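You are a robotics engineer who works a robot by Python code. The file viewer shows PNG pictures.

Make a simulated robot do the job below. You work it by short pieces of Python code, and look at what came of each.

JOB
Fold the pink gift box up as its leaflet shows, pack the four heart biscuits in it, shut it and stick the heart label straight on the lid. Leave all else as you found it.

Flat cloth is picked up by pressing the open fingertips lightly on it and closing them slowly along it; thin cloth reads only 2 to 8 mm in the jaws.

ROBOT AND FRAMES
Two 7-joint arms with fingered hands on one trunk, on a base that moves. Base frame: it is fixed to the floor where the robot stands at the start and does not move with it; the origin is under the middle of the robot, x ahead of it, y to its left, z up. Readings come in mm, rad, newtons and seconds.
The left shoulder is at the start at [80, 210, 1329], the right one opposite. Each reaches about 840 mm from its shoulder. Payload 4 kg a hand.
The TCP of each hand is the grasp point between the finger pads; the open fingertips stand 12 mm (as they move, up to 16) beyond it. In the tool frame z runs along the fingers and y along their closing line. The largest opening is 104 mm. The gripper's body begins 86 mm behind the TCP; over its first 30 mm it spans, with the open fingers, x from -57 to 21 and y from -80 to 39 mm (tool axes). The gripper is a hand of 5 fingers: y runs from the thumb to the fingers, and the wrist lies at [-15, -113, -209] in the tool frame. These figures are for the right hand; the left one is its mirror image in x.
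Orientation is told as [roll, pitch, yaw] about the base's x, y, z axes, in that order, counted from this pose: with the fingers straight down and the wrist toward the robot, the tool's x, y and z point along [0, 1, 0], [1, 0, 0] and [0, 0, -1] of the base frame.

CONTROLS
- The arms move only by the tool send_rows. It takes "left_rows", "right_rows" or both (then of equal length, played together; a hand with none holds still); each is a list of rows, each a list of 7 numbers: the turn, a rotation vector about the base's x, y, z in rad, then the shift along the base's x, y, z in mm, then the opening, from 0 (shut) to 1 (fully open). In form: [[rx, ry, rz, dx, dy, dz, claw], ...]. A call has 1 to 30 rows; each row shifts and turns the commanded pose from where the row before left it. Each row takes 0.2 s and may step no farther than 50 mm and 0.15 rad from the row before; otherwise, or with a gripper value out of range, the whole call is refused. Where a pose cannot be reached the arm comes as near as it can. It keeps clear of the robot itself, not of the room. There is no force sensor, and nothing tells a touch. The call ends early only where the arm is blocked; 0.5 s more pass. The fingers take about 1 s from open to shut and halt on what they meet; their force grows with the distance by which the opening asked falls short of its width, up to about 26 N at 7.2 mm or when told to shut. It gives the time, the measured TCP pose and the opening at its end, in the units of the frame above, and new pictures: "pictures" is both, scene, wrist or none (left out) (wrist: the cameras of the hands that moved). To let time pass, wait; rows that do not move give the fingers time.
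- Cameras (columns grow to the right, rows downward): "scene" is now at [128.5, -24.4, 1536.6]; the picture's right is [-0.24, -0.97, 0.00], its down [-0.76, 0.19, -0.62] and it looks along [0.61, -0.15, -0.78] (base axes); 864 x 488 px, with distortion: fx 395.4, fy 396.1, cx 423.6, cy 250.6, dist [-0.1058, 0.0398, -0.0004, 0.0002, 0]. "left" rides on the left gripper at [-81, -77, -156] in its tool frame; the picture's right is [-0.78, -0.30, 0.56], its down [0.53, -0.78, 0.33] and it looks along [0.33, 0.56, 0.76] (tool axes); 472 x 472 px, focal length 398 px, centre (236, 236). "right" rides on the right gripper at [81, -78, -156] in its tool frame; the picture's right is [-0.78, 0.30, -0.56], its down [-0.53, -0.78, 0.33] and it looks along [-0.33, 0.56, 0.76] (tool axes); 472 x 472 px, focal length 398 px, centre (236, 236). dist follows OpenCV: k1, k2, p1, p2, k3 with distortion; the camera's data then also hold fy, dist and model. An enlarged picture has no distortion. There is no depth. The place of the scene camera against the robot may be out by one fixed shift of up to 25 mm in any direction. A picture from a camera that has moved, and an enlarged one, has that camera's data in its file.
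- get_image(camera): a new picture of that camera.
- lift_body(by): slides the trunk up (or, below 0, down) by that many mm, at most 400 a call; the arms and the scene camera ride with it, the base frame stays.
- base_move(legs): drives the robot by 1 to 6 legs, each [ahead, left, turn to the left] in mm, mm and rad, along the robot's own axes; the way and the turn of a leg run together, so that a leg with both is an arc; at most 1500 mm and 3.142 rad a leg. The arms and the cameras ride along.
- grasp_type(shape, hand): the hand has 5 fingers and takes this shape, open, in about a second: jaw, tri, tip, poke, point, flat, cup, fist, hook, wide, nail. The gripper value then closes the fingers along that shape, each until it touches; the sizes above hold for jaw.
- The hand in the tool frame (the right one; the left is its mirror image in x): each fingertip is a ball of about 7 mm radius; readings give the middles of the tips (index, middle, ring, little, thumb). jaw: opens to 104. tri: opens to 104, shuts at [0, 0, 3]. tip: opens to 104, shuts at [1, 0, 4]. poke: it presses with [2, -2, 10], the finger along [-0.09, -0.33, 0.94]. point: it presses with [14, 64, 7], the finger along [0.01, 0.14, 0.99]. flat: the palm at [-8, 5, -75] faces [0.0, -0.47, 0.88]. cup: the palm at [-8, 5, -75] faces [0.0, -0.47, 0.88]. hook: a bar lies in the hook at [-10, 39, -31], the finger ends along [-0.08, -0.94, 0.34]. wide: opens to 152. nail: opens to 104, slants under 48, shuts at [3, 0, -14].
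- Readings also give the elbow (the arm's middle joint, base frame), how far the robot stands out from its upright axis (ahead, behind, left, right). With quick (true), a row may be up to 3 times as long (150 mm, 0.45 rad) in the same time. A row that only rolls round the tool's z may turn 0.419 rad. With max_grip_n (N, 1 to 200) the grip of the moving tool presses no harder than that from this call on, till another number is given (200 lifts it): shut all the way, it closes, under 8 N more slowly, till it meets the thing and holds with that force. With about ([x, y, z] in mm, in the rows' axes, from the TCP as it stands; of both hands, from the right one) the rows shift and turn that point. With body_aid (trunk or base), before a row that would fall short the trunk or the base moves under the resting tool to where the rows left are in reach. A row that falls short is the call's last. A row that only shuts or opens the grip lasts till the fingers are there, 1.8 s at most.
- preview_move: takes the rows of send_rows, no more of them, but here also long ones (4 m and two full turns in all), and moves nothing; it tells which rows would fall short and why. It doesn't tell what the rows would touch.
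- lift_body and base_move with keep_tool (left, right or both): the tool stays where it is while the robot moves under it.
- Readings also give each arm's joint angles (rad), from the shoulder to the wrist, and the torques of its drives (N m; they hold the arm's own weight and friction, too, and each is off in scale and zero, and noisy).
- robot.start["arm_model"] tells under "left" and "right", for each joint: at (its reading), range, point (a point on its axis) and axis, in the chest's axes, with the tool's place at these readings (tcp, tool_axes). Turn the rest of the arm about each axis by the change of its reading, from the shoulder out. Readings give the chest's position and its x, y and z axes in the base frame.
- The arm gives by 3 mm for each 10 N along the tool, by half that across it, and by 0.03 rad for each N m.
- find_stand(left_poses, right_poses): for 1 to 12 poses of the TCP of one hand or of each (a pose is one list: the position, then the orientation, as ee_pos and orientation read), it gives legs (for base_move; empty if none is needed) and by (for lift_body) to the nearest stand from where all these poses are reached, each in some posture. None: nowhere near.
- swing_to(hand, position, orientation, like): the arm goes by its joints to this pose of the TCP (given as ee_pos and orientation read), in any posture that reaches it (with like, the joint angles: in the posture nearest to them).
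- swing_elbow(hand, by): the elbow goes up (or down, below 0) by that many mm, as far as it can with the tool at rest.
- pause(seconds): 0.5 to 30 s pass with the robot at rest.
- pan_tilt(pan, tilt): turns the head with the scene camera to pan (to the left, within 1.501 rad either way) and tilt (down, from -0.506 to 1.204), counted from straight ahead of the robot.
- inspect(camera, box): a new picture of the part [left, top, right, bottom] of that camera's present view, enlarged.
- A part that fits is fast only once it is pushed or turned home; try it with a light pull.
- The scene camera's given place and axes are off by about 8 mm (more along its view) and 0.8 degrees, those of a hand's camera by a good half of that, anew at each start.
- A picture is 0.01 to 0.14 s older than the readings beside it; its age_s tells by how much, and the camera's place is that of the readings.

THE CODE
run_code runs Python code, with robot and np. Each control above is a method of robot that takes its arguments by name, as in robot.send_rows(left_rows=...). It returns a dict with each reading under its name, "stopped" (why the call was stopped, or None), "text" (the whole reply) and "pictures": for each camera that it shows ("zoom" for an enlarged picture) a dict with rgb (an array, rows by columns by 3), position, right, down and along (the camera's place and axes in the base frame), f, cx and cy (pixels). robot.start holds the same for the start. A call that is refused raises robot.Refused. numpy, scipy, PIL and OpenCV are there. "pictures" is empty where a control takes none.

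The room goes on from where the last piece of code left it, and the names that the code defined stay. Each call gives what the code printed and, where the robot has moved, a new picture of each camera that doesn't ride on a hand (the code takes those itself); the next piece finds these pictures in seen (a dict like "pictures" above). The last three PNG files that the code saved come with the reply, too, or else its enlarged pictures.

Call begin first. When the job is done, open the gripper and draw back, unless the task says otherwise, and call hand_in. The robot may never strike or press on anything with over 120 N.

Request:
begin()

```text
The code runs in /workdir/runs/start0.
t: 0.0
left_ee_pos: [588.0, 51.5, 1093.6]
left_orientation: [0.001, 0.001, -0.001]
left_finger_gap: 103.6
left_shape: jaw
left_fingertips: [[-6.0, 57.7, 2.4], [10.8, 58.6, 3.5], [28.1, 59.7, 0.1], [42.6, 57.2, -18.6], [0.0, -59.4, 1.7]]
left_joint angles: [-0.262, 0.78, -0.129, 1.47, -0.136, -1.639, 0.33]
left_joint torques: [1.28, 10.08, 0.58, 5.41, -0.1, 0.45, -0.23]
left_elbow: [272.9, 163.3, 1103.2]
right_ee_pos: [317.2, -288.4, 1077.6]
right_orientation: [-0.002, 0.002, 0.0]
right_finger_gap: 103.5
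right_shape: jaw
right_fingertips: [[6.3, 57.8, 3.5], [-11.3, 59.3, 3.6], [-27.2, 59.7, -0.1], [-43.4, 56.3, -18.5], [-0.3, -58.7, 1.9]]
right_joint angles: [0.279, 0.068, 0.379, 2.477, 0.389, -1.976, -0.407]
right_joint torques: [0.19, 3.57, -0.02, 3.69, 0.36, 0.86, 0.07]
right_elbow: [84.3, -203.4, 1029.4]
trunk travel left (down, up): [-704.0, 136.0]
robot x, y, heading: [1.0, -1.9, -0.002]
stands out: [665.0, 270.0, 288.0, 350.0]
chest position: [3.0, -1.4, 1328.1]
chest axes: [[1.0, 0.0, -0.0021], [0.0, 1.0, 0.0005], [0.0021, -0.0005, 1.0]]
head pan, tilt: [-0.243, 0.894]
at 0 s; pictures: scene
```

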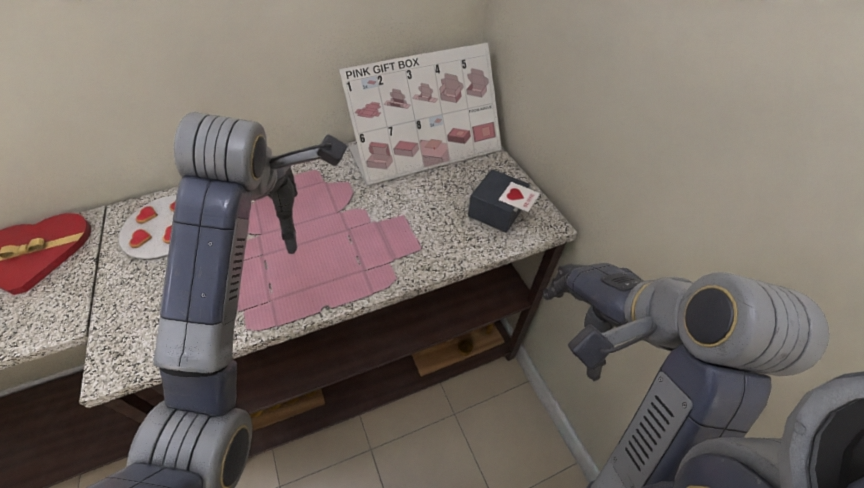

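```python
r=robot.inspect(camera="scene", box=[330,35,510,190])
print(r['text'])
print(robot.start['arm_model'])
print(robot.start.keys())
```

```text
3.00 times; it has an f, cx and cy of its own
{'left': {'at': [-0.26162, 0.77981, -0.12898, 1.47027, -0.13648, -1.63834, 0.33022], 'range': [[-1.8675, 1.8675], [-1.15192, 2.16421], [-2.56563, 2.56563], [0.03491, 2.56563], [-2.86234, 2.86234], [-2.00713, 2.00713], [-3.00197, 3.00197]], 'point': [[77.0, 210.7, 70.2], [77.1, 210.7, 0.2], [138.4, 194.3, -63.7], [268.4, 162.2, -226.7], [324.5, 134.2, -151.2], [469.6, 68.3, -23.9], [511.9, 68.3, -79.7]], 'axis': [[-0.0021, 0.0005, 1.0], [-0.2586, -0.966, 0.0], [-0.6808, 0.1822, 0.7095], [-0.3447, -0.9343, -0.0907], [-0.7114, 0.323, -0.6241], [-0.2581, -0.9461, -0.1954], [-0.6042, 0.0002, 0.7969]], 'slides': [False, False, False, False, False, False, False], 'tcp': [583.7, 53.2, -232.8], 'tool_axes': [[-0.0003, 1.0, -0.0005], [1.0, 0.0003, 0.0029], [0.0029, -0.0005, -1.0]]}, 'right': {'at': [0.2796, 0.06737, 0.37909, 2.4768, 0.38868, -1.97641, -0.40579], 'range': [[-1.8675, 1.8675], [-1.15192, 2.16421], [-2.56563, 2.56563], [0.03491, 2.56563], [-2.86234, 2.86234], [-2.00713, 2.00713], [-3.00197, 3.00197]], 'point': [[77.0, -209.3, 70.4], [77.1, -209.3, 0.4], [83.2, -211.0, -89.4], [81.4, -202.8, -300.2], [109.8, -227.7, -209.7], [198.3, -301.6, -41.4], [240.7, -301.7, -97.2]], 'axis': [[0.0021, -0.0005, -1.0], [-0.276, -0.9611, -0.0001], [0.0669, -0.0191, -0.9976], [-0.6113, -0.791, -0.0258], [0.4338, -0.3622, 0.825], [-0.3149, -0.9189, -0.2378], [0.6045, -0.001, -0.7966]], 'slides': [False, False, False, False, False, False, False], 'tcp': [312.5, -286.8, -250.3], 'tool_axes': [[0.0004, 1.0, -0.0009], [1.0, -0.0004, 0.0034], [0.0034, -0.0009, -1.0]]}}
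dict_keys(['stopped', 'text', 't', 'left_ee_pos', 'left_orientation', 'left_finger_gap', 'left_shape', 'left_fingertips', 'left_joint angles', 'left_joint torques', 'left_elbow', 'right_ee_pos', 'right_orientation', 'right_finger_gap', 'right_shape', 'right_fingertips', 'right_joint angles', 'right_joint torques', 'right_elbow', 'trunk travel left (down, up)', 'robot x, y, heading', 'stands out', 'chest position', 'chest axes', 'head pan, tilt', 'pictures', 'arm_model'])
at 0 s; pictures: 002_zoom.png
```

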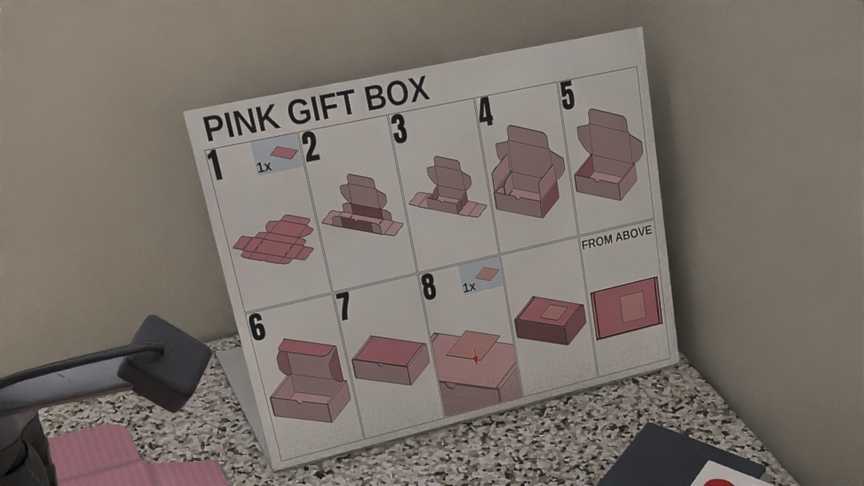

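```python
from PIL import Image
import cv2
def save(rgb,name):
    Image.fromarray(np.asarray(rgb).astype(np.uint8)).save(name)
def zoom(cam,box,name=None):
    r=robot.inspect(camera=cam, box=list(box))
    p=r['pictures']['zoom']
    if name: save(p['rgb'],name)
    return p
zoom('scene',[350,75,445,130],'a.png')
zoom('scene',[420,58,505,115],'b.png')
zoom('scene',[355,115,455,180],'c.png')
```

```text
at 0 s; pictures: a.png, b.png, c.png
```

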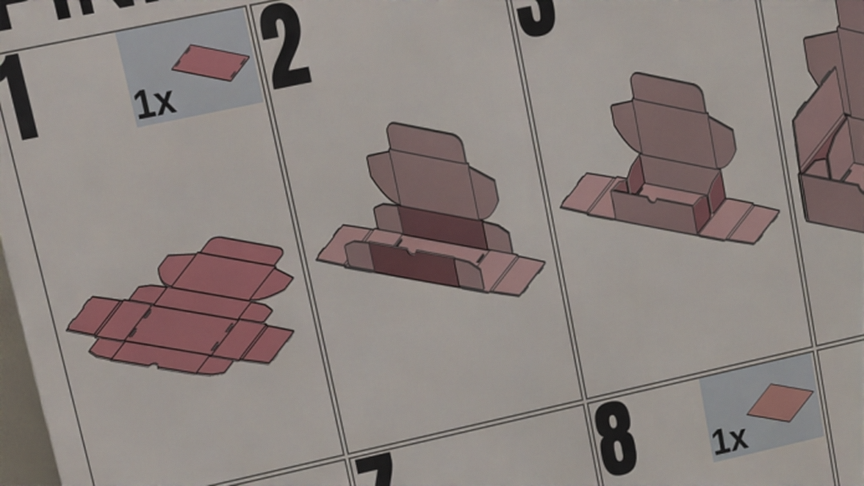

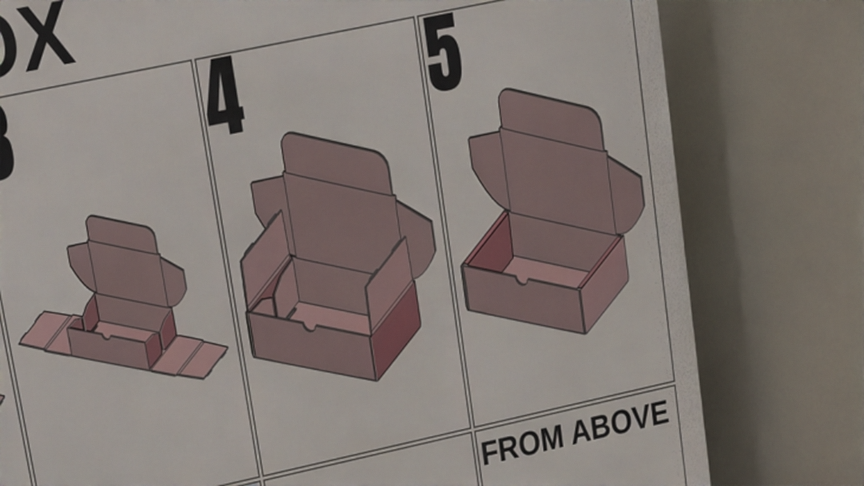

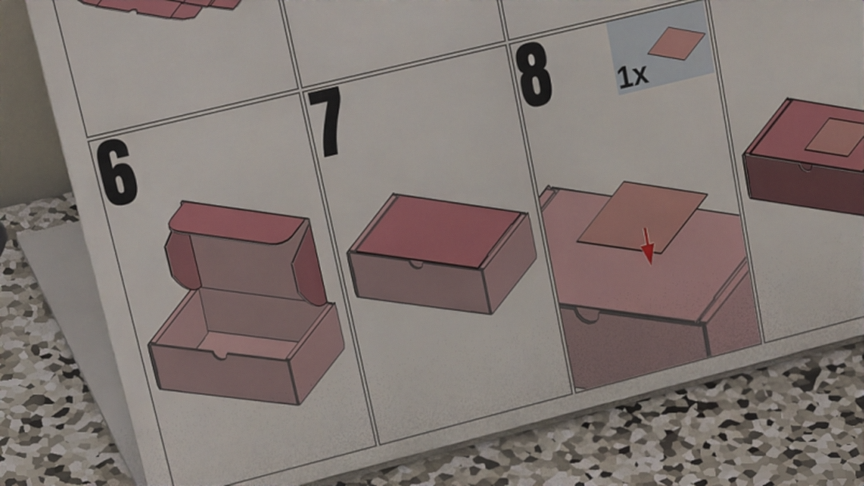

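```python
zoom('scene',[430,100,505,155],'a.png')
zoom('scene',[450,155,570,240],'b.png')
r=robot.get_image(camera='left'); save(r['pictures']['left']['rgb'],'c.png'); print({k:v for k,v in r['pictures']['left'].items() if k!='rgb'})
print({k:v for k,v in robot.start['pictures']['scene'].items() if k!='rgb'})
```

```text
{'position': array([ 510. ,  -30.7, 1251.1]), 'right': array([-0.2959, -0.7768, -0.556 ]), 'down': array([-0.7775,  0.534 , -0.3321]), 'along': array([ 0.5549,  0.3341, -0.7619]), 'f': 397.7, 'cx': 236.0, 'cy': 236.0, 'age_s': 0.017}
{'position': array([ 128.5,  -24.4, 1536.6]), 'right': array([-0.2397, -0.9708,  0.    ]), 'down': array([-0.7583,  0.1873, -0.6244]), 'along': array([ 0.6062, -0.1497, -0.7811]), 'f': 395.4, 'cx': 423.6, 'cy': 250.6, 'fy': 396.1, 'dist': array([-0.1058,  0.0398, -0.0004,  0.0002,  0.    ]), 'model': 'radial', 'age_s': 0.018}
at 0 s; pictures: a.png, b.png, c.png
```

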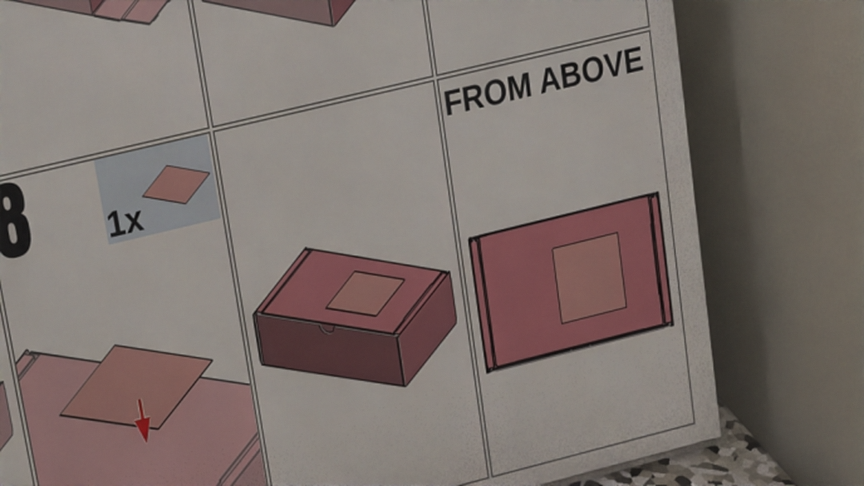

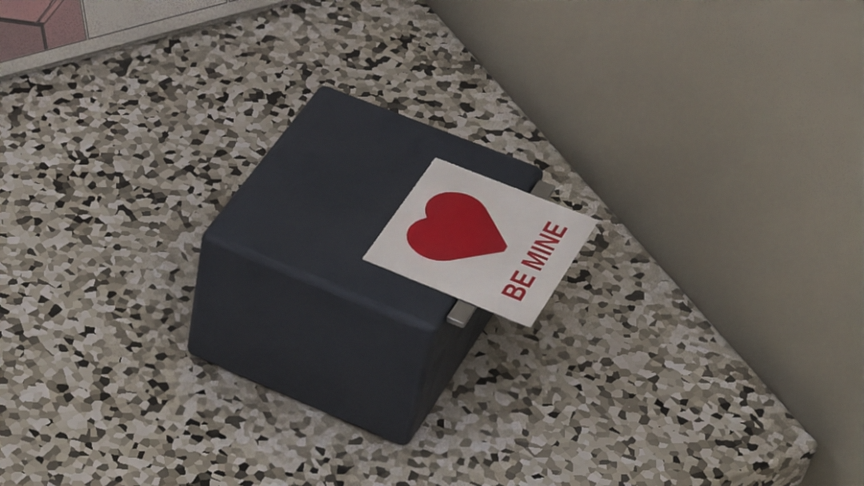

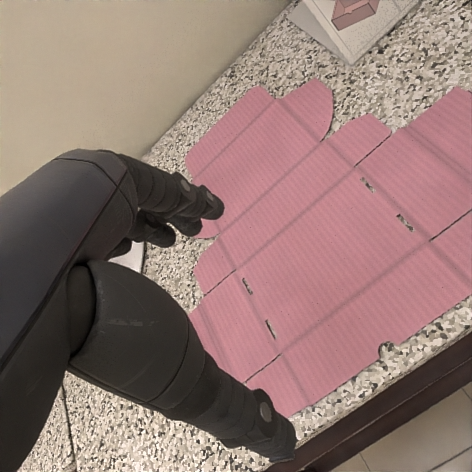

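```python
from scipy.spatial.transform import Rotation as Rot
import time
np.set_printoptions(precision=1,suppress=True,linewidth=160)
R0=np.array([[0,1,0],[1,0,0],[0,0,-1.]]).T
def o2R(o): return Rot.from_euler('xyz',o).as_matrix()@R0
def R2o(R): return Rot.from_matrix(R@R0.T).as_euler('xyz')
S={'last':robot.start}
def upd(r):
    S['last']=r
    return r
def pose(h):
    r=S['last']; return np.array(r[h+'_ee_pos'],float), o2R(r[h+'_orientation'])
CMD={h:[*pose(h),1.0] for h in ('left','right')}
def sync(h):
    p,R=pose(h); CMD[h][0]=p; CMD[h][1]=R
def st():
    r=S['last']
    for h in ('left','right'):
        p,R=pose(h)
        print(h,'pos',p,'ori',[round(x,3) for x in r[h+'_orientation']],'gap',r[h+'_finger_gap'],r[h+'_shape'],'| err',p-CMD[h][0], 'rot err %.3f'%np.linalg.norm(Rot.from_matrix(R@CMD[h][1].T).as_rotvec()))
    print('t',r['t'],'stopped',r['stopped'])
def plan(h,wps,step=40,rstep=0.12):
    # wps: list of (p,R,g,[nmin]); returns absolute list
    p0,Ra,g0=CMD[h]; out=[]
    for w in wps:
        p,R,g=w[:3]; nmin=w[3] if len(w)>3 else 1
        p=p0 if p is None else np.array(p,float); R=Ra if R is None else R; g=g0 if g is None else g
        rv=Rot.from_matrix(R@Ra.T).as_rotvec()
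        n=int(max(nmin,np.ceil(np.linalg.norm(p-p0)/step),np.ceil(np.linalg.norm(rv)/rstep)))
        for i in range(1,n+1):
            out.append((p0+(p-p0)*i/n, Rot.from_rotvec(rv*i/n).as_matrix()@Ra, g0+(g-g0)*i/n))
        p0,Ra,g0=p,R,g
    return out
def torows(h,ab):
    p0,Ra,g0=CMD[h]; rows=[]
    for p,R,g in ab:
        rv=Rot.from_matrix(R@Ra.T).as_rotvec()
        rows.append([*map(float,rv),*map(float,p-p0),float(min(1,max(0,g)))]); p0,Ra=p,R
    return rows
def run(L=None,Rr=None,**kw):
    n=max(len(L) if L else 0,len(Rr) if Rr else 0)
    if L: L=L+[L[-1]]*(n-len(L))
    if Rr: Rr=Rr+[Rr[-1]]*(n-len(Rr))
    for i in range(0,n,30):
        a={}
        if L: a['left_rows']=torows('left',L[i:i+30])
        if Rr: a['right_rows']=torows('right',Rr[i:i+30])
        r=upd(robot.send_rows(**a,**kw))
        if L: CMD['left']=list(L[i:i+30][-1])
        if Rr: CMD['right']=list(Rr[i:i+30][-1])
        if r['stopped']:
            print('STOPPED',r['stopped']); print(r['text'][:600])
            if L: sync('left')
            if Rr: sync('right')
            return r
    return r
def go(h,wps,step=40,rstep=0.12,**kw):
    ab=plan(h,wps,step,rstep)
    return run(L=ab,**kw) if h=='left' else run(Rr=ab,**kw)
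def prev(h,wps):
    ab=plan(h,wps,1000,1.0)
    r=robot.preview_move(**{h+'_rows':torows(h,ab)})
    return r['text']
print(prev('left',[([400,400,1150],None,None)]))
r=go('left',[([400,400,1150],None,None)]); st(); print(r['text'])
```

```text
every row is in reach
left fingertips at the last pose, as now bent (base frame): [[457.0, 395.0, 1148.0], [458.0, 412.0, 1147.0], [459.0, 429.0, 1151.0], [456.0, 444.0, 1170.0], [340.0, 401.0, 1149.0]]
left pos [ 401.   402.5 1148.5] ori [0.001, 0.001, -0.001] gap 103.9 jaw | err [ 1.   2.5 -1.5] rot err 0.000
right pos [ 316.6 -286.5 1077.3] ori [-0.002, 0.002, 0.0] gap 103.5 jaw | err [-0.6  1.9 -0.3] rot err 0.000
t 3.3 stopped None
t: 3.3
left_ee_pos: [401.0, 402.5, 1148.5]
left_orientation: [0.001, 0.001, -0.001]
left_finger_gap: 103.9
left_shape: jaw
left_fingertips: [[-6.0, 57.7, 2.4], [10.8, 58.6, 3.5], [28.1, 59.7, 0.1], [42.6, 57.2, -18.6], [0.0, -59.4, 1.7]]
left_joint angles: [1.061, 0.707, -0.325, 1.99, 0.714, -2.012, -0.225]
left_joint torques: [1.06, 7.72, 2.49, 2.8, 0.28, 0.39, -0.21]
left_elbow: [163.9, 373.4, 1091.0]
right_ee_pos: [316.6, -286.5, 1077.3]
right_orientation: [-0.002, 0.002, 0.0]
right_finger_gap: 103.5
right_shape: jaw
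right_fingertips: [[6.3, 57.8, 3.5], [-11.3, 59.3, 3.6], [-27.2, 59.7, -0.1], [-43.4, 56.3, -18.5], [-0.3, -58.7, 1.9]]
right_joint angles: [0.279, 0.07, 0.379, 2.475, 0.386, -1.977, -0.405]
right_joint torques: [0.06, 3.51, -0.06, 3.66, 0.31, 0.87, 0.07]
right_elbow: [83.2, -204.0, 1028.8]
left joints allow a turn about the tool's z of: [2.443, -1.745]
trunk travel left (down, up): [-704.0, 136.0]
robot x, y, heading: [1.0, -1.9, -0.002]
stands out: [477.0, 270.0, 465.0, 349.0]
chest position: [2.3, 2.0, 1329.2]
chest axes: [[1.0, 0.0001, -0.0015], [-0.0001, 1.0, -0.0007], [0.0015, 0.0007, 1.0]]
head pan, tilt: [-0.243, 0.894]
at 3 s; pictures: scene
```

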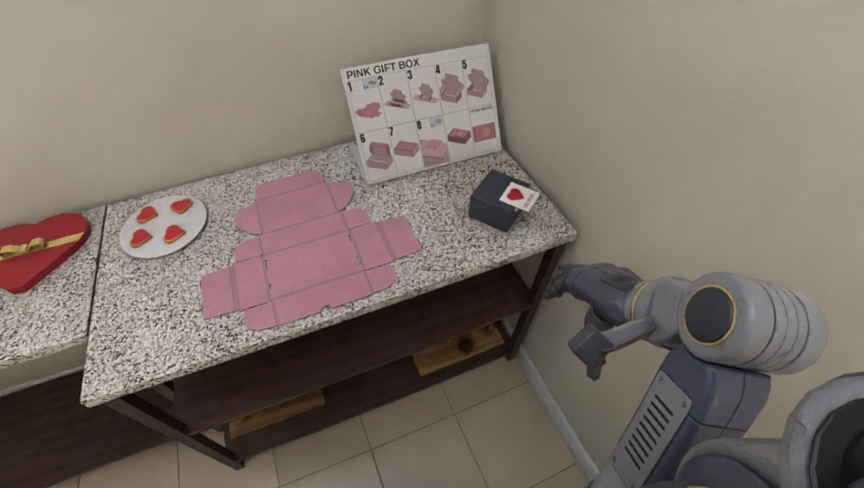

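```python
z1=zoom('scene',[180,160,440,345],'a.png')
z2=zoom('scene',[105,180,225,270],'b.png')
z3=zoom('scene',[290,190,430,300],'c.png')
for z in (z1,z2,z3): print({k:v for k,v in z.items() if k!='rgb'}, z['rgb'].shape)
```

```text
{'position': array([ 127.5,  -22.5, 1536.8]), 'right': array([-0.2, -1. ,  0. ]), 'down': array([-0.8,  0.2, -0.6]), 'along': array([ 0.6, -0.2, -0.8]), 'f': 998.0, 'cx': 732.0, 'cy': 237.8, 'age_s': 0.03} (486, 864, 3)
{'position': array([ 127.5,  -22.5, 1536.8]), 'right': array([-0.2, -1. ,  0. ]), 'down': array([-0.8,  0.2, -0.6]), 'along': array([ 0.6, -0.2, -0.8]), 'f': 2017.3, 'cx': 1815.0, 'cy': 381.1, 'age_s': 0.03} (486, 864, 3)
{'position': array([ 127.5,  -22.5, 1536.8]), 'right': array([-0.2, -1. ,  0. ]), 'down': array([-0.8,  0.2, -0.6]), 'along': array([ 0.6, -0.2, -0.8]), 'f': 1727.0, 'cx': 714.0, 'cy': 267.8, 'age_s': 0.03} (486, 864, 3)
at 3 s; pictures: a.png, b.png, c.png
```

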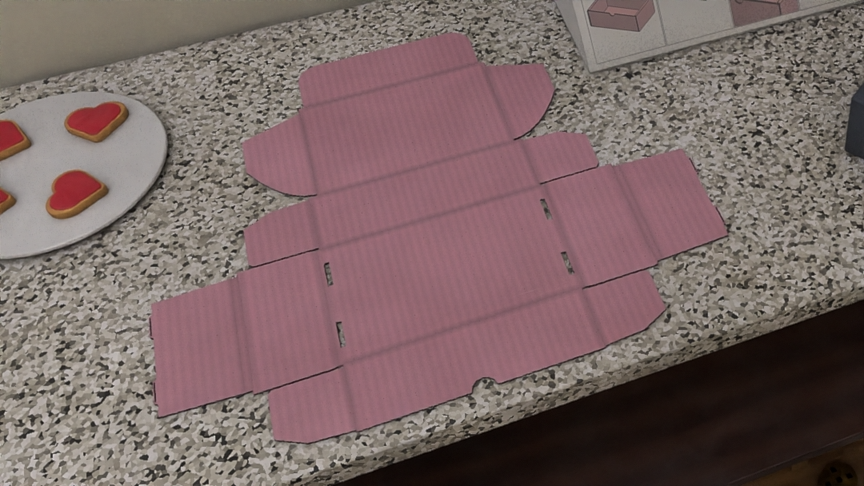

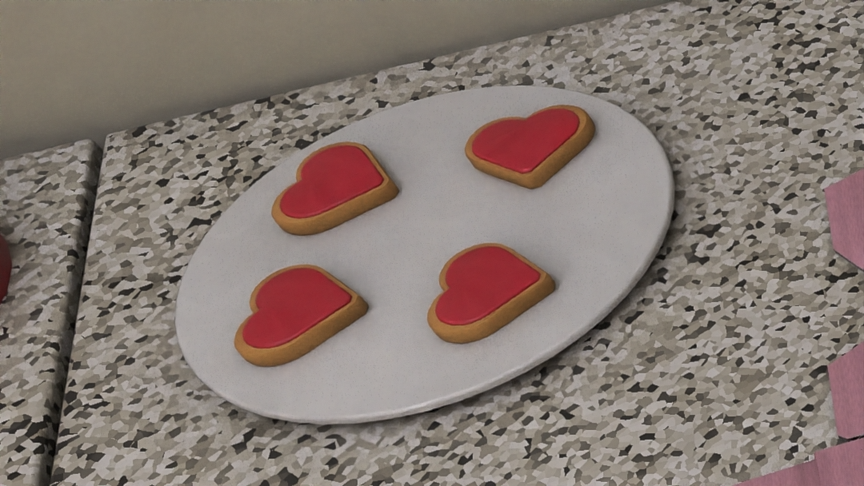

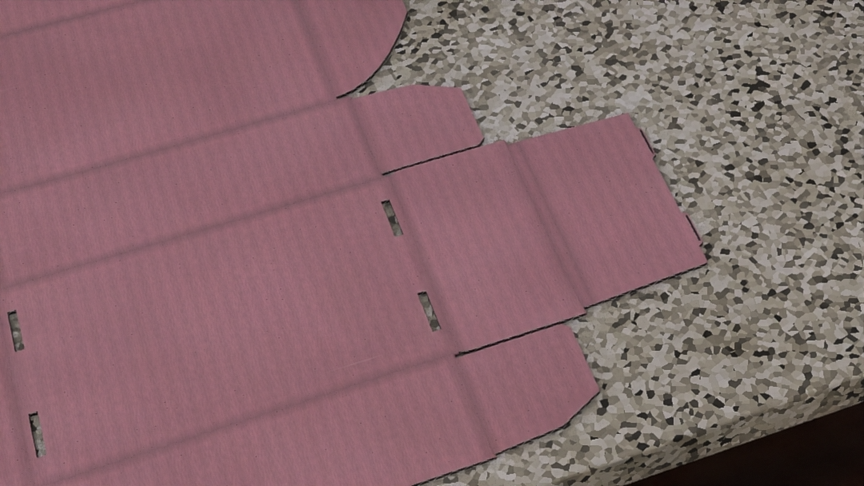

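```python
def ray(p,u,v):
    f=p['f']; fy=p.get('fy',f)
    if 'dist' in p and p['dist'] is not None and np.any(p['dist']):
        K=np.array([[f,0,p['cx']],[0,fy,p['cy']],[0,0,1]])
        x,y=cv2.undistortPoints(np.array([[[u,v]]],float),K,np.array(p['dist'],float))[0,0]
    else: x,y=(u-p['cx'])/f,(v-p['cy'])/fy
    d=x*np.array(p['right'])+y*np.array(p['down'])+np.array(p['along'])
    return np.array(p['position'],float),d/np.linalg.norm(d)
def hit(p,u,v,z):
    o,d=ray(p,u,v); return o+d*(z-o[2])/d[2]
def proj(p,P):
    P=np.atleast_2d(np.array(P,float))-np.array(p['position'])
    Z=P@np.array(p['along']); x=P@np.array(p['right'])/Z; y=P@np.array(p['down'])/Z
    if 'dist' in p and p['dist'] is not None and np.any(p['dist']):
        k1,k2,p1,p2,k3=p['dist']; r2=x*x+y*y; c=1+k1*r2+k2*r2**2+k3*r2**3
        x,y=x*c+2*p1*x*y+p2*(r2+2*x*x), y*c+p1*(r2+2*y*y)+2*p2*x*y
    return np.stack([x*p['f']+p['cx'],y*p.get('fy',p['f'])+p['cy']],1)
def tri(*obs):
    A=np.zeros((3,3));b=np.zeros(3);rs=[]
    for p,u,v in obs:
        o,d=ray(p,u,v); M=np.eye(3)-np.outer(d,d); A+=M;b+=M@o; rs.append((o,M))
    X=np.linalg.solve(A,b); return X,[round(float(np.linalg.norm(M@(X-o))),1) for o,M in rs]
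def ortho(p,z,xr,yr,s=2.0,name=None,grid=50):
    xs=np.arange(xr[1],xr[0],-1/s); ys=np.arange(yr[1],yr[0],-1/s)
    X,Y=np.meshgrid(xs,ys,indexing='ij')
    uv=proj(p,np.stack([X.ravel(),Y.ravel(),np.full(X.size,z)],1)).astype(np.float32)
    im=cv2.remap(np.asarray(p['rgb']).astype(np.uint8),uv[:,0].reshape(X.shape),uv[:,1].reshape(X.shape),cv2.INTER_CUBIC)
    if grid:
        for x in range(int(np.ceil(xr[0]/grid))*grid,int(xr[1]),grid):
            v=int((xr[1]-x)*s); cv2.line(im,(0,v),(12,v),(0,255,255),1); cv2.putText(im,str(x),(14,v+4),0,0.4,(0,255,255),1)
            for y in range(int(np.ceil(yr[0]/grid))*grid,int(yr[1]),grid):
                u=int((yr[1]-y)*s); cv2.drawMarker(im,(u,v),(0,255,255),cv2.MARKER_CROSS,5,1)
        for y in range(int(np.ceil(yr[0]/grid))*grid,int(yr[1]),grid):
            u=int((yr[1]-y)*s); cv2.putText(im,str(y),(u-10,12),0,0.4,(0,255,255),1)
    if name: save(im,name)
    return im
L0={'position': np.array([ 510. ,  -30.7, 1251.1]), 'right': np.array([-0.2959, -0.7768, -0.556 ]), 'down': np.array([-0.7775,  0.534 , -0.3321]), 'along': np.array([ 0.5549,  0.3341, -0.7619]), 'f': 397.7, 'cx': 236.0, 'cy': 236.0}
for a,b in zip([(368,185),(405,222),(248,285),(270,329),(386,345)],[(546,209),(567,262),(328,274),(340,334),(484,379)]):
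    print(tri((L0,*a),(z1,*b)))
```

```text
(array([800.1, -12.1, 777.1]), [14.6, 14.6])
(array([725.1, -23.3, 782.2]), [14.6, 14.6])
(array([809. , 223.2, 717.9]), [9.0, 9.0])
(array([714.4, 203.9, 742. ]), [9.1, 9.1])
(array([615.2,  66.9, 774. ]), [13.3, 13.3])
at 3 s; pictures: none, as the robot has not moved
```

```python
sc0=robot.get_image(camera='scene')['pictures']['scene']
ortho(sc0,780,(300,1200),(-700,700),0.8,'a.png',100)
for n,uv in dict(tabFL=(80,405),tabFR=(577,235),tabBR=(505,152),tabBL=(106,207)).items(): print(n,hit(sc0,*uv,780))
for n,uv in dict(wall1=(520,355),wall2=(595,470),legR=(510,358),legL=(240,467)).items(): print(n,hit(sc0,*uv,0))
```

```text
tabFL [499.7 581.7 780. ]
tabFR [ 671.2 -564.3  780. ]
tabBR [1035.4 -507.7  780. ]
tabBL [1087.7  676.6  780. ]
wall1 [ 687.1 -575.2    0. ]
wall2 [ 204.9 -672.3    0. ]
legR [ 685.2 -529.8    0. ]
legL [516.6 557.4   0. ]
at 3 s; pictures: a.png
```

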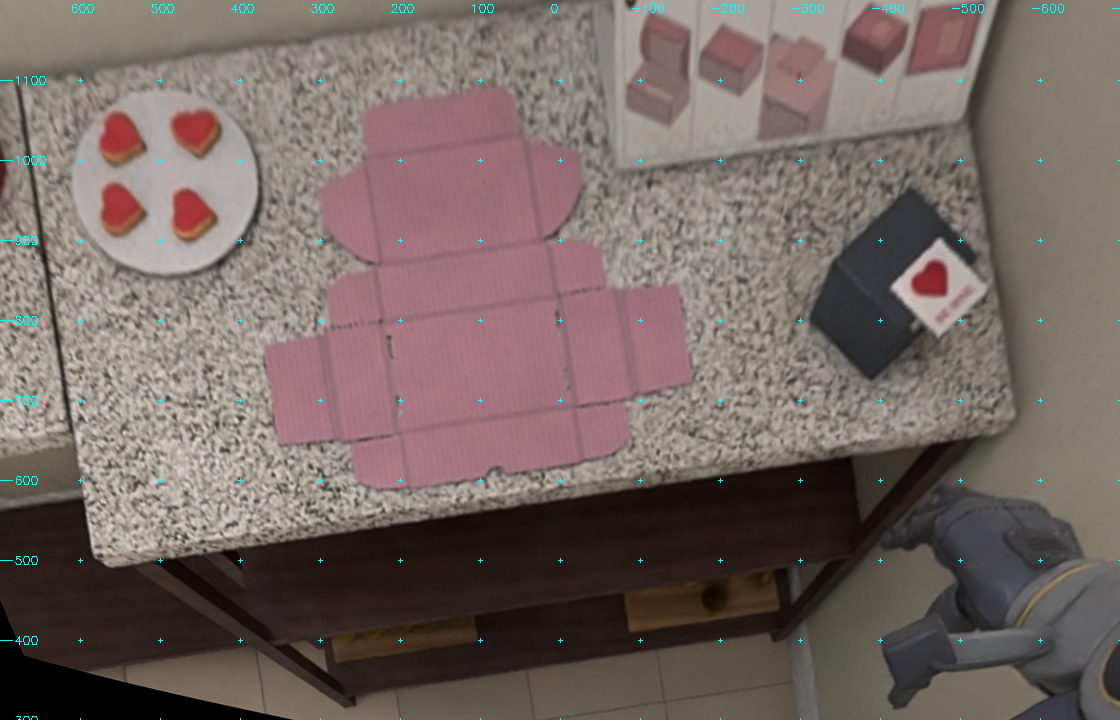

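```python
CAL=[]
def snap(cam,name=None):
    p=robot.get_image(camera=cam)['pictures'][cam]; p=dict(p); p['cam']=cam
    if name: save(p['rgb'],name)
    return p
def Rz(a): return Rot.from_rotvec([0,0,a]).as_matrix()
def Ry(a): return Rot.from_rotvec([0,a,0]).as_matrix()
def Rx(a): return Rot.from_rotvec([a,0,0]).as_matrix()
sc0['cam']='scene'; CAL.append(sc0)
poses=[([560,300,1100],Rz(0)@R0),([600,150,1080],Rz(-0.5)@Ry(-0.2)@R0),([620,50,1100],Rz(0.0)@Ry(-0.3)@R0),([560,150,1080],Rz(-1.0)@R0)]
for i,(p,R) in enumerate(poses):
    t=prev('left',[(p,R,None)]); print(t[:100])
    if 'every row' in t:
        go('left',[(p,R,None)]); CAL.append(snap('left'))
go('left',[([450,400,1150],R0,None)])
save(np.hstack([c['rgb'] for c in CAL[1:]]),'a.png'); st()
```

```text
every row is in reach
left fingertips at the last pose, as now bent (base frame): [[617.0, 295.0, 10
every row is in reach
left fingertips at the last pose, as now bent (base frame): [[647.0, 118.0, 10
every row is in reach
left fingertips at the last pose, as now bent (base frame): [[676.0, 45.0, 111
every row is in reach
left fingertips at the last pose, as now bent (base frame): [[586.0, 99.0, 107
left pos [ 448.1  399.8 1150.3] ori [-0.005, 0.003, 0.002] gap 103.9 jaw | err [-1.9 -0.2  0.3] rot err 0.006
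right pos [ 317.  -287.3 1077.4] ori [-0.002, 0.002, 0.0] gap 103.5 jaw | err [-0.2  1.1 -0.2] rot err 0.000
t 14.0 stopped None
at 14 s; pictures: scene, a.png
```

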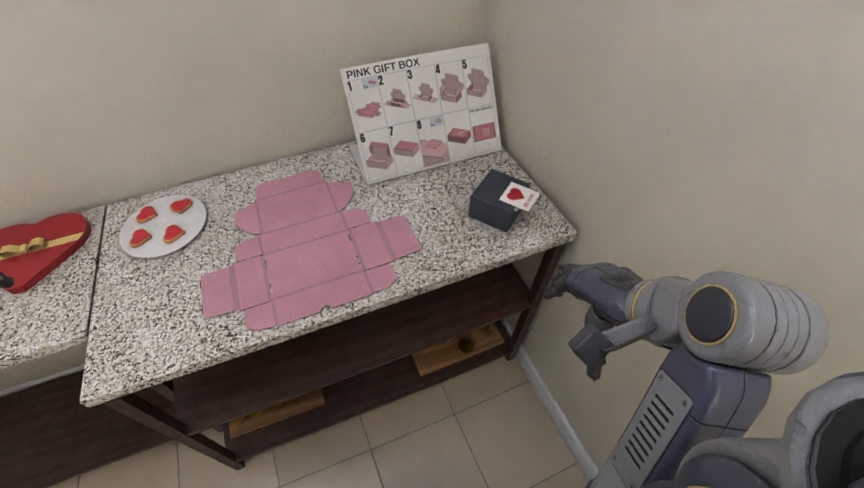

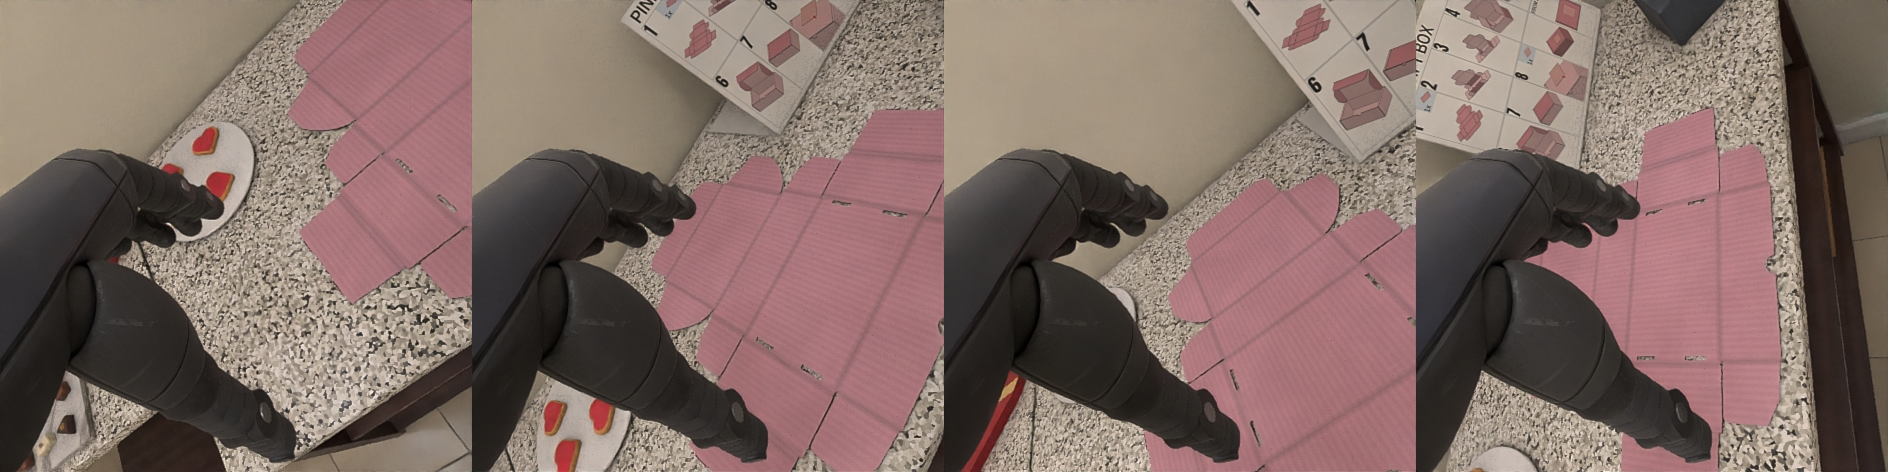

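```python
from scipy.optimize import least_squares
z1['cam']='scene'; z2['cam']='scene'; z3['cam']='scene'
print(tri((CAL[1],403,166),(CAL[2],764-472,345),(CAL[3],1234-944,379),(CAL[4],1646-1416,358)))
print(tri((CAL[1],447,203),(CAL[2],811-472,373),(CAL[3],1256-944,433),(CAL[4],1695-1416,358)))
print(tri((L0,368,185),(CAL[2],842-472,203),(CAL[3],1374-944,281),(CAL[4],1654-1416,212)))
print(tri((L0,248,285),(CAL[2],764-472,345),(CAL[3],1234-944,379),(CAL[4],1646-1416,358)))
```

```text
(array([750.1, 175.1, 808.9]), [1.6, 0.2, 0.7, 2.5])
(array([680.1, 164. , 810.5]), [0.8, 0.6, 0.2, 1.4])
(array([779.2, -26.4, 811.2]), [1.5, 0.2, 1.1, 1.8])
(array([751.4, 174.4, 807.7]), [2.5, 1.2, 1.9, 2.2])
at 14 s; pictures: none, as the robot has not moved
```

```python
CORR={c:np.zeros(6) for c in ('scene','left','right')}
def corr(p,C=None):
    C=CORR if C is None else C
    c=C[p['cam']]; M=np.stack([p['right'],p['down'],p['along']],1)
    q=dict(p); M2=M@Rot.from_rotvec(c[:3]).as_matrix()
    q['right'],q['down'],q['along']=M2.T; q['position']=np.array(p['position'])+M@c[3:]
    return q
sift=cv2.SIFT_create(6000,contrastThreshold=0.02)
def feats(p,z=810,xr=(480,1120),yr=(-520,650),s=1.0):
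    q=corr(p); im=ortho(q,z,xr,yr,s,grid=0); g=cv2.cvtColor(im,cv2.COLOR_RGB2GRAY)
    g=cv2.GaussianBlur(g,(0,0),1.2)
    k,d=sift.detectAndCompute(g,None)
    P=np.array([[xr[1]-a.pt[1]/s,yr[1]-a.pt[0]/s,z] for a in k])
    uv=proj(q,P); h,w=p['rgb'].shape[:2]
    ok=(uv[:,0]>6)&(uv[:,0]<w-6)&(uv[:,1]>6)&(uv[:,1]<h-6)
    return P[ok],uv[ok],d[ok]
def match(Fa,Fb):
    m=cv2.BFMatcher().knnMatch(Fa[2],Fb[2],k=2)
    m=[(a.queryIdx,a.trainIdx) for a,b in m if a.distance<0.75*b.distance]
    m=np.array([(i,j) for i,j in m if np.linalg.norm(Fa[0][i]-Fb[0][j])<60])
    if len(m)<12: return None
    H,inl=cv2.findHomography(Fa[0][m[:,0],:2],Fb[0][m[:,1],:2],cv2.RANSAC,1.5)
    m=m[inl.ravel()>0]
    if len(m)<12: return None
    return Fa[1][m[:,0]],Fb[1][m[:,1]]
def hits(p,uv,z):
    f=p['f']; fy=p.get('fy',f)
    if 'dist' in p and np.any(p['dist']):
        K=np.array([[f,0,p['cx']],[0,fy,p['cy']],[0,0,1]]); xy=cv2.undistortPoints(uv.reshape(-1,1,2).astype(float),K,np.array(p['dist'],float))[:,0]
    else: xy=(uv-[p['cx'],p['cy']])/[f,fy]
    d=xy[:,:1]*p['right']+xy[:,1:]*p['down']+p['along']; o=np.array(p['position'])
    return o+d*((z-o[2])/d[:,2:])
def calib(pics,z0=810):
    F=[feats(p,z0) for p in pics]; M=[]
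    for i in range(len(pics)):
        for j in range(i):
            if pics[i]['cam']==pics[j]['cam'] and np.linalg.norm(pics[i]['position']-pics[j]['position'])<3: continue
            m=match(F[i],F[j])
            if m is not None:
                idx=np.random.permutation(len(m[0]))[:40]; M.append((i,j,m[0][idx],m[1][idx]))
    print([(i,j,len(a)) for i,j,a,b in M])
    n=len(pics)
    def res(x):
        C={'scene':x[0:6],'left':x[6:12],'right':x[12:18]}; z=x[18]; out=[]
        Q=[corr(p,C) for p in pics]
        e=x[19:].reshape(n,6)
        Q=[corr(q,{q['cam']:e[i]}) for i,q in enumerate(Q)]
        for i,j,a,b in M: out.append((hits(Q[i],a,z)-hits(Q[j],b,z))[:,:2].ravel()/1.0)
        out+= [x[0:3]/0.012,x[3:6]/15,x[6:9]/0.007,x[9:12]/4,x[12:15]/0.007,x[15:18]/4,(e[:,:3]/0.001).ravel(),(e[:,3:]/0.5).ravel()]
        return np.concatenate(out)
    x0=np.concatenate([CORR['scene'],CORR['left'],CORR['right'],[z0],np.zeros(6*n)])
    sol=least_squares(res,x0,x_scale=np.array(([.01]*3+[5]*3)*3+[5]+([.001]*3+[.5]*3)*n),loss='soft_l1')
    x=sol.x; print('rms',np.sqrt(np.mean(sol.fun**2)),'z',x[18])
    for k,c in enumerate(('scene','left','right')): CORR[c]=x[6*k:6*k+6]; print(c,np.degrees(x[6*k:6*k+3]).round(2).tolist(),x[6*k+3:6*k+6])
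    return x[18]
ZT=calib(CAL+[z1,z2,z3])
```

```text
[(1, 0, 40), (2, 0, 27), (2, 1, 40), (3, 0, 40), (3, 1, 40), (3, 2, 40), (4, 0, 40), (4, 1, 40), (4, 2, 40), (4, 3, 40), (5, 1, 40), (5, 2, 40), (5, 3, 40), (5, 4, 40), (6, 1, 40), (6, 2, 40), (6, 3, 40), (6, 4, 40), (7, 2, 40), (7, 3, 40), (7, 4, 40)]
rms 0.4473098772326993 z 806.9302890114159
scene [0.32, 0.56, 0.07] [15.1 -5.  10.9]
left [-0.12, 0.06, 0.08] [ 1.6  0.6 -1.7]
right [-0.0, -0.0, 0.0] [-0. -0.  0.]
at 14 s; pictures: none, as the robot has not moved
```

```python
ortho(corr(z1),809,(530,1070),(-220,370),2.0,'a.png',50)
ortho(corr(sc0),807,(400,1150),(-650,700),0.9,'b.png',100);
```

```text
at 14 s; pictures: a.png, b.png
```

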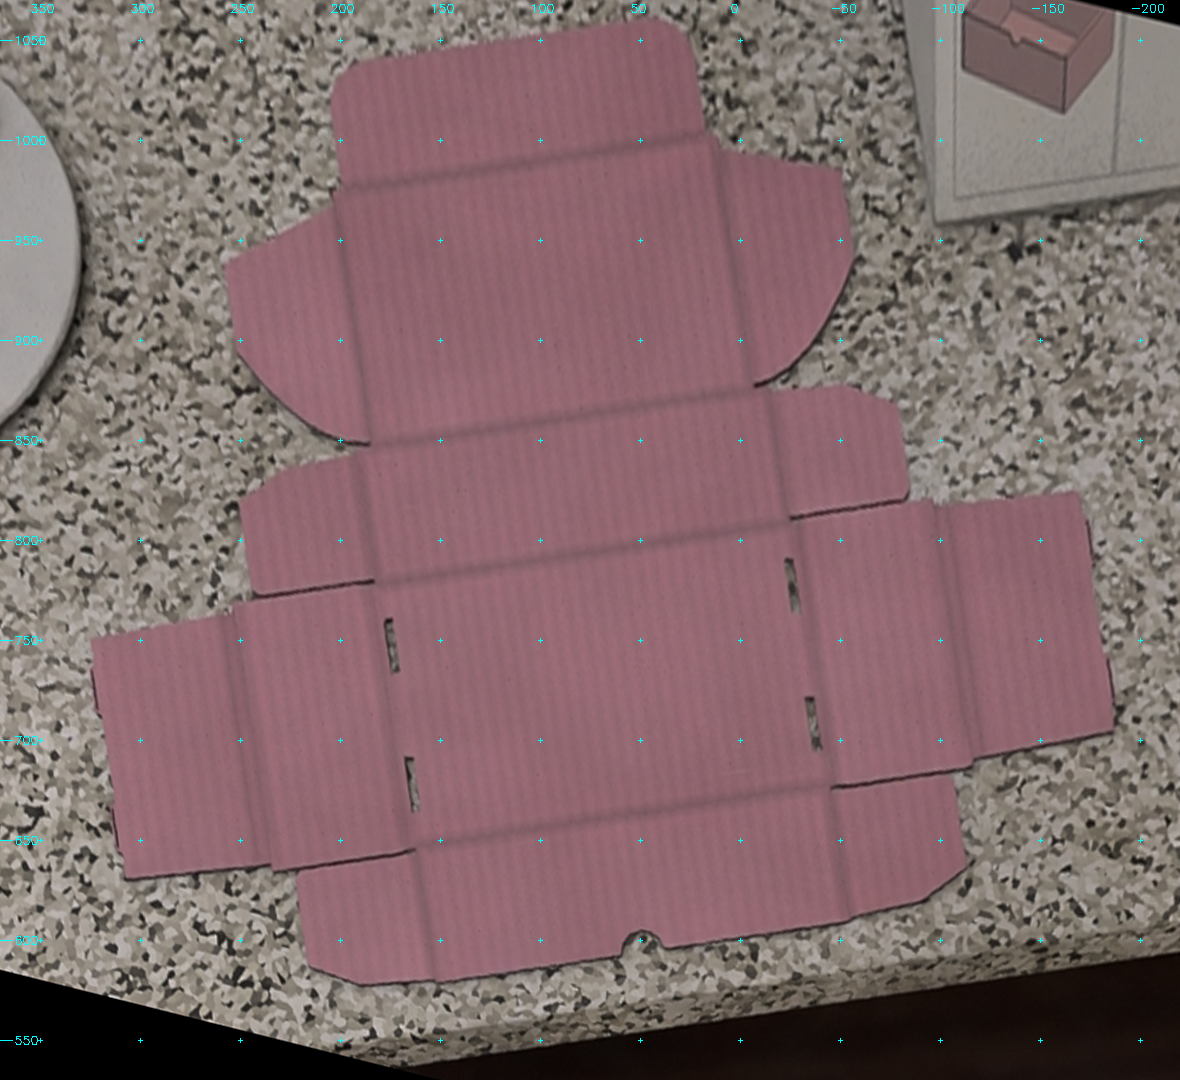

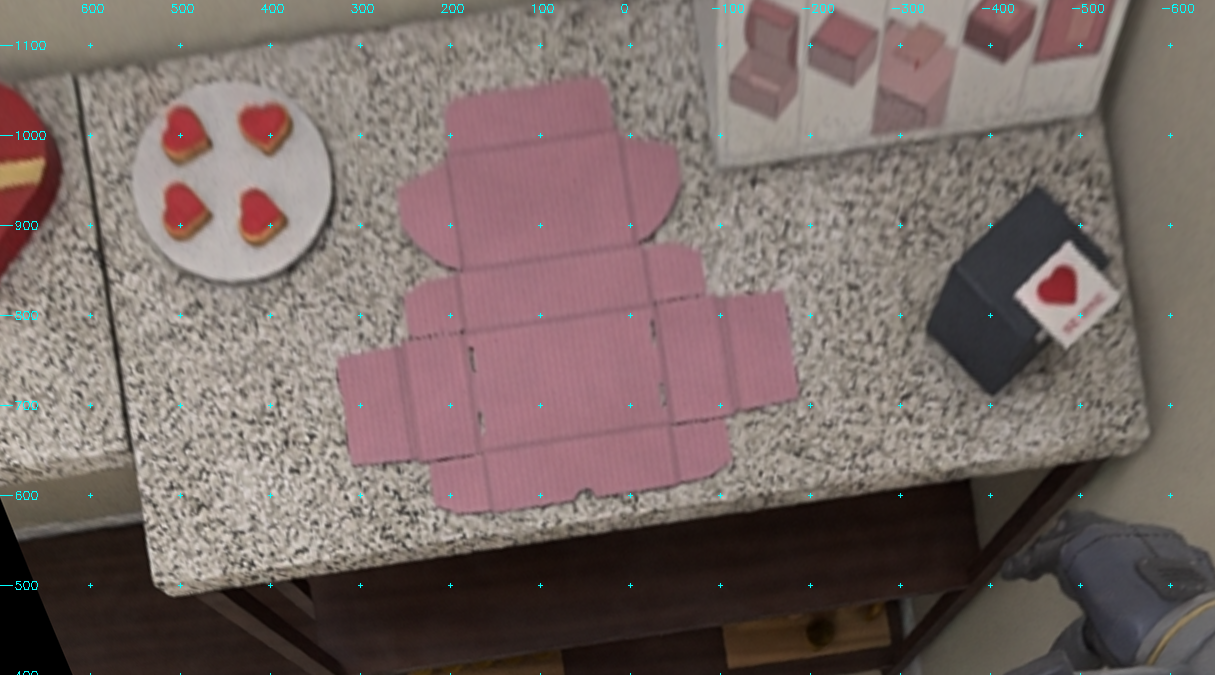

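```python
r=upd(robot.base_move(legs=[[0,0,0.152],[160,-40,0]])); sync('left'); sync('right'); print(r['text'])
r=upd(robot.pan_tilt(pan=0,tilt=0.9)); st()
TH=0.150
```

```text
t: 16.8
left_ee_pos: [545.6, 448.3, 1151.2]
left_orientation: [-0.005, 0.004, 0.154]
left_finger_gap: 103.9
left_shape: jaw
left_fingertips: [[-6.0, 57.7, 2.4], [10.8, 58.6, 3.5], [28.1, 59.7, 0.1], [42.6, 57.2, -18.6], [0.0, -59.4, 1.7]]
left_joint angles: [1.044, 0.801, -0.457, 1.857, 0.723, -1.887, -0.131]
left_joint torques: [1.65, 7.67, 3.23, 3.11, 0.2, 0.42, -0.26]
left_elbow: [275.5, 396.3, 1108.3]
right_ee_pos: [520.7, -251.3, 1077.1]
right_orientation: [0.001, 0.002, 0.152]
right_finger_gap: 103.5
right_shape: jaw
right_fingertips: [[6.3, 57.8, 3.5], [-11.3, 59.3, 3.6], [-27.2, 59.7, -0.1], [-43.4, 56.3, -18.5], [-0.3, -58.7, 1.9]]
right_joint angles: [0.279, 0.075, 0.379, 2.477, 0.387, -1.984, -0.405]
right_joint torques: [0.63, 3.08, 0.26, 3.88, 0.43, 0.78, 0.01]
right_elbow: [275.1, -203.2, 1028.7]
trunk travel left (down, up): [-703.0, 137.0]
robot x, y, heading: [163.5, -13.5, 0.159]
stands out: [525.0, 270.0, 463.0, 349.0]
chest position: [165.0, -14.4, 1328.6]
chest axes: [[0.9885, 0.1514, -0.0021], [-0.1514, 0.9885, -0.0004], [0.002, 0.0007, 1.0]]
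head pan, tilt: [-0.243, 0.894]
left pos [ 545.3  448.5 1151.1] ori [-0.005, 0.002, 0.154] gap 103.9 jaw | err [-0.3  0.2 -0.1] rot err 0.002
right pos [ 520.3 -251.3 1077.1] ori [0.001, 0.002, 0.152] gap 103.5 jaw | err [-0.4  0.   0. ] rot err 0.000
t 17.9 stopped None
at 18 s; pictures: scene
```

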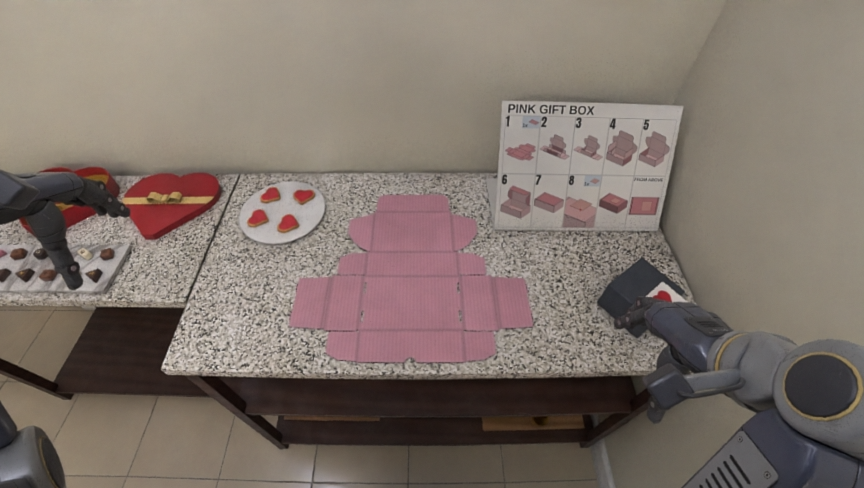

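```python
O=np.array([727.6,68.9,807.0]); RT=Rz(TH)
def W(a,b=None,h=None):
    v=np.array(a if b is None else [a,b,h],float); return O+v@RT.T
def T(p): return (np.array(p,float)-O)@RT
def toT(p):
    q=corr(p); q['position']=T(q['position'])
    for k in ('right','down','along'): q[k]=np.array(q[k])@RT
    return q
def wp(p,R=None,g=None,n=1): return (None if p is None else W(p), None if R is None else RT@R, g, n)
def tpose(h):
    p,R=pose(h); return T(p),RT.T@R
def st():
    r=S['last']
    for h in ('left','right'):
        p,R=tpose(h)
        print(h,'T',p,'ori',[round(float(x),3) for x in R2o(R)],'gap',r[h+'_finger_gap'],r[h+'_shape'],'| err',p-T(CMD[h][0]), 'rot err %.3f'%np.linalg.norm(Rot.from_matrix(RT@R@CMD[h][1].T).as_rotvec()))
    print('t',r['t'],'stopped',r['stopped'])
def tips(h):
    p,R=tpose(h); return p+np.array(S['last'][h+'_fingertips'])@R.T
sc1=snap('scene'); zz=zoom('scene',[270,180,560,380]); zz=dict(zz); zz['cam']='scene'
CAL2=[sc1,zz]
poses=[([-100,-200,230],R0),([-80,-80,200],Rz(0.6)@Ry(-0.2)@R0),([-120,-60,230],Rz(1.0)@R0),([-60,-250,220],Rz(-0.3)@Ry(-0.3)@R0)]
for i,(p,R) in enumerate(poses):
    t=prev('right',[wp(p,R)]); print(t[:60])
    if 'every row' in t:
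        go('right',[wp(p,R)]); CAL2.append(snap('right'))
save(np.hstack([c['rgb'] for c in CAL2[2:]]),'a.png'); st()
ZT=calib(CAL+[z1,z2]+CAL2,807)
```

```text
every row is in reach
right fingertips at the last pose, as 
every row is in reach
right fingertips at the last pose, as 
every row is in reach
right fingertips at the last pose, as 
every row is in reach
right fingertips at the last pose, as 
left T [-123.6  402.8  343.4] ori [-0.005, 0.002, 0.004] gap 103.9 jaw | err [-0.3  0.5 -0.8] rot err 0.002
right T [ -61.5 -251.   221.1] ori [-0.004, -0.299, -0.296] gap 103.8 jaw | err [-1.5 -1.   1.1] rot err 0.005
t 25.8 stopped None
[(1, 0, 40), (2, 0, 27), (2, 1, 40), (3, 0, 40), (3, 1, 40), (3, 2, 40), (4, 0, 40), (4, 1, 40), (4, 2, 40), (4, 3, 40), (5, 1, 40), (5, 2, 40), (5, 3, 40), (5, 4, 40), (6, 1, 40), (6, 2, 40), (6, 3, 40), (6, 4, 40), (7, 0, 40), (7, 1, 40), (7, 2, 40), (7, 3, 40), (7, 4, 40), (7, 5, 40), (7, 6, 40), (8, 0, 40), (8, 1, 40), (8, 2, 40), (8, 3, 40), (8, 4, 40), (8, 5, 40), (8, 6, 40), (9, 0, 40), (9, 2, 40), (9, 3, 40), (9, 4, 40), (9, 5, 40), (9, 7, 40), (9, 8, 40), (10, 0, 40), (10, 1, 40), (10, 2, 40), (10, 3, 40), (10, 4, 40), (10, 5, 40), (10, 6, 40), (10, 7, 40), (10, 8, 40), (10, 9, 27), (11, 0, 40), (11, 1, 40), (11, 2, 40), (11, 3, 40), (11, 4, 40), (11, 5, 40), (11, 6, 40), (11, 7, 40), (11, 8, 40), (11, 9, 40), (11, 10, 40), (12, 0, 40), (12, 2, 40), (12, 3, 40), (12, 4, 40), (12, 5, 40), (12, 7, 40), (12, 8, 40), (12, 9, 40), (12, 10, 40), (12, 11, 40)]
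rms 0.5143382347171953 z 803.7846726166688
scene [0.24, 0.51, -0.06] [15.  -4.  12.3]
left [-0.21, 0.06, -0.02] [1.7 2.3 0.6]
right [0.09, 0.06, -0.26] [-2.2  1.7 -1.5]
at 26 s; pictures: scene, a.png
```

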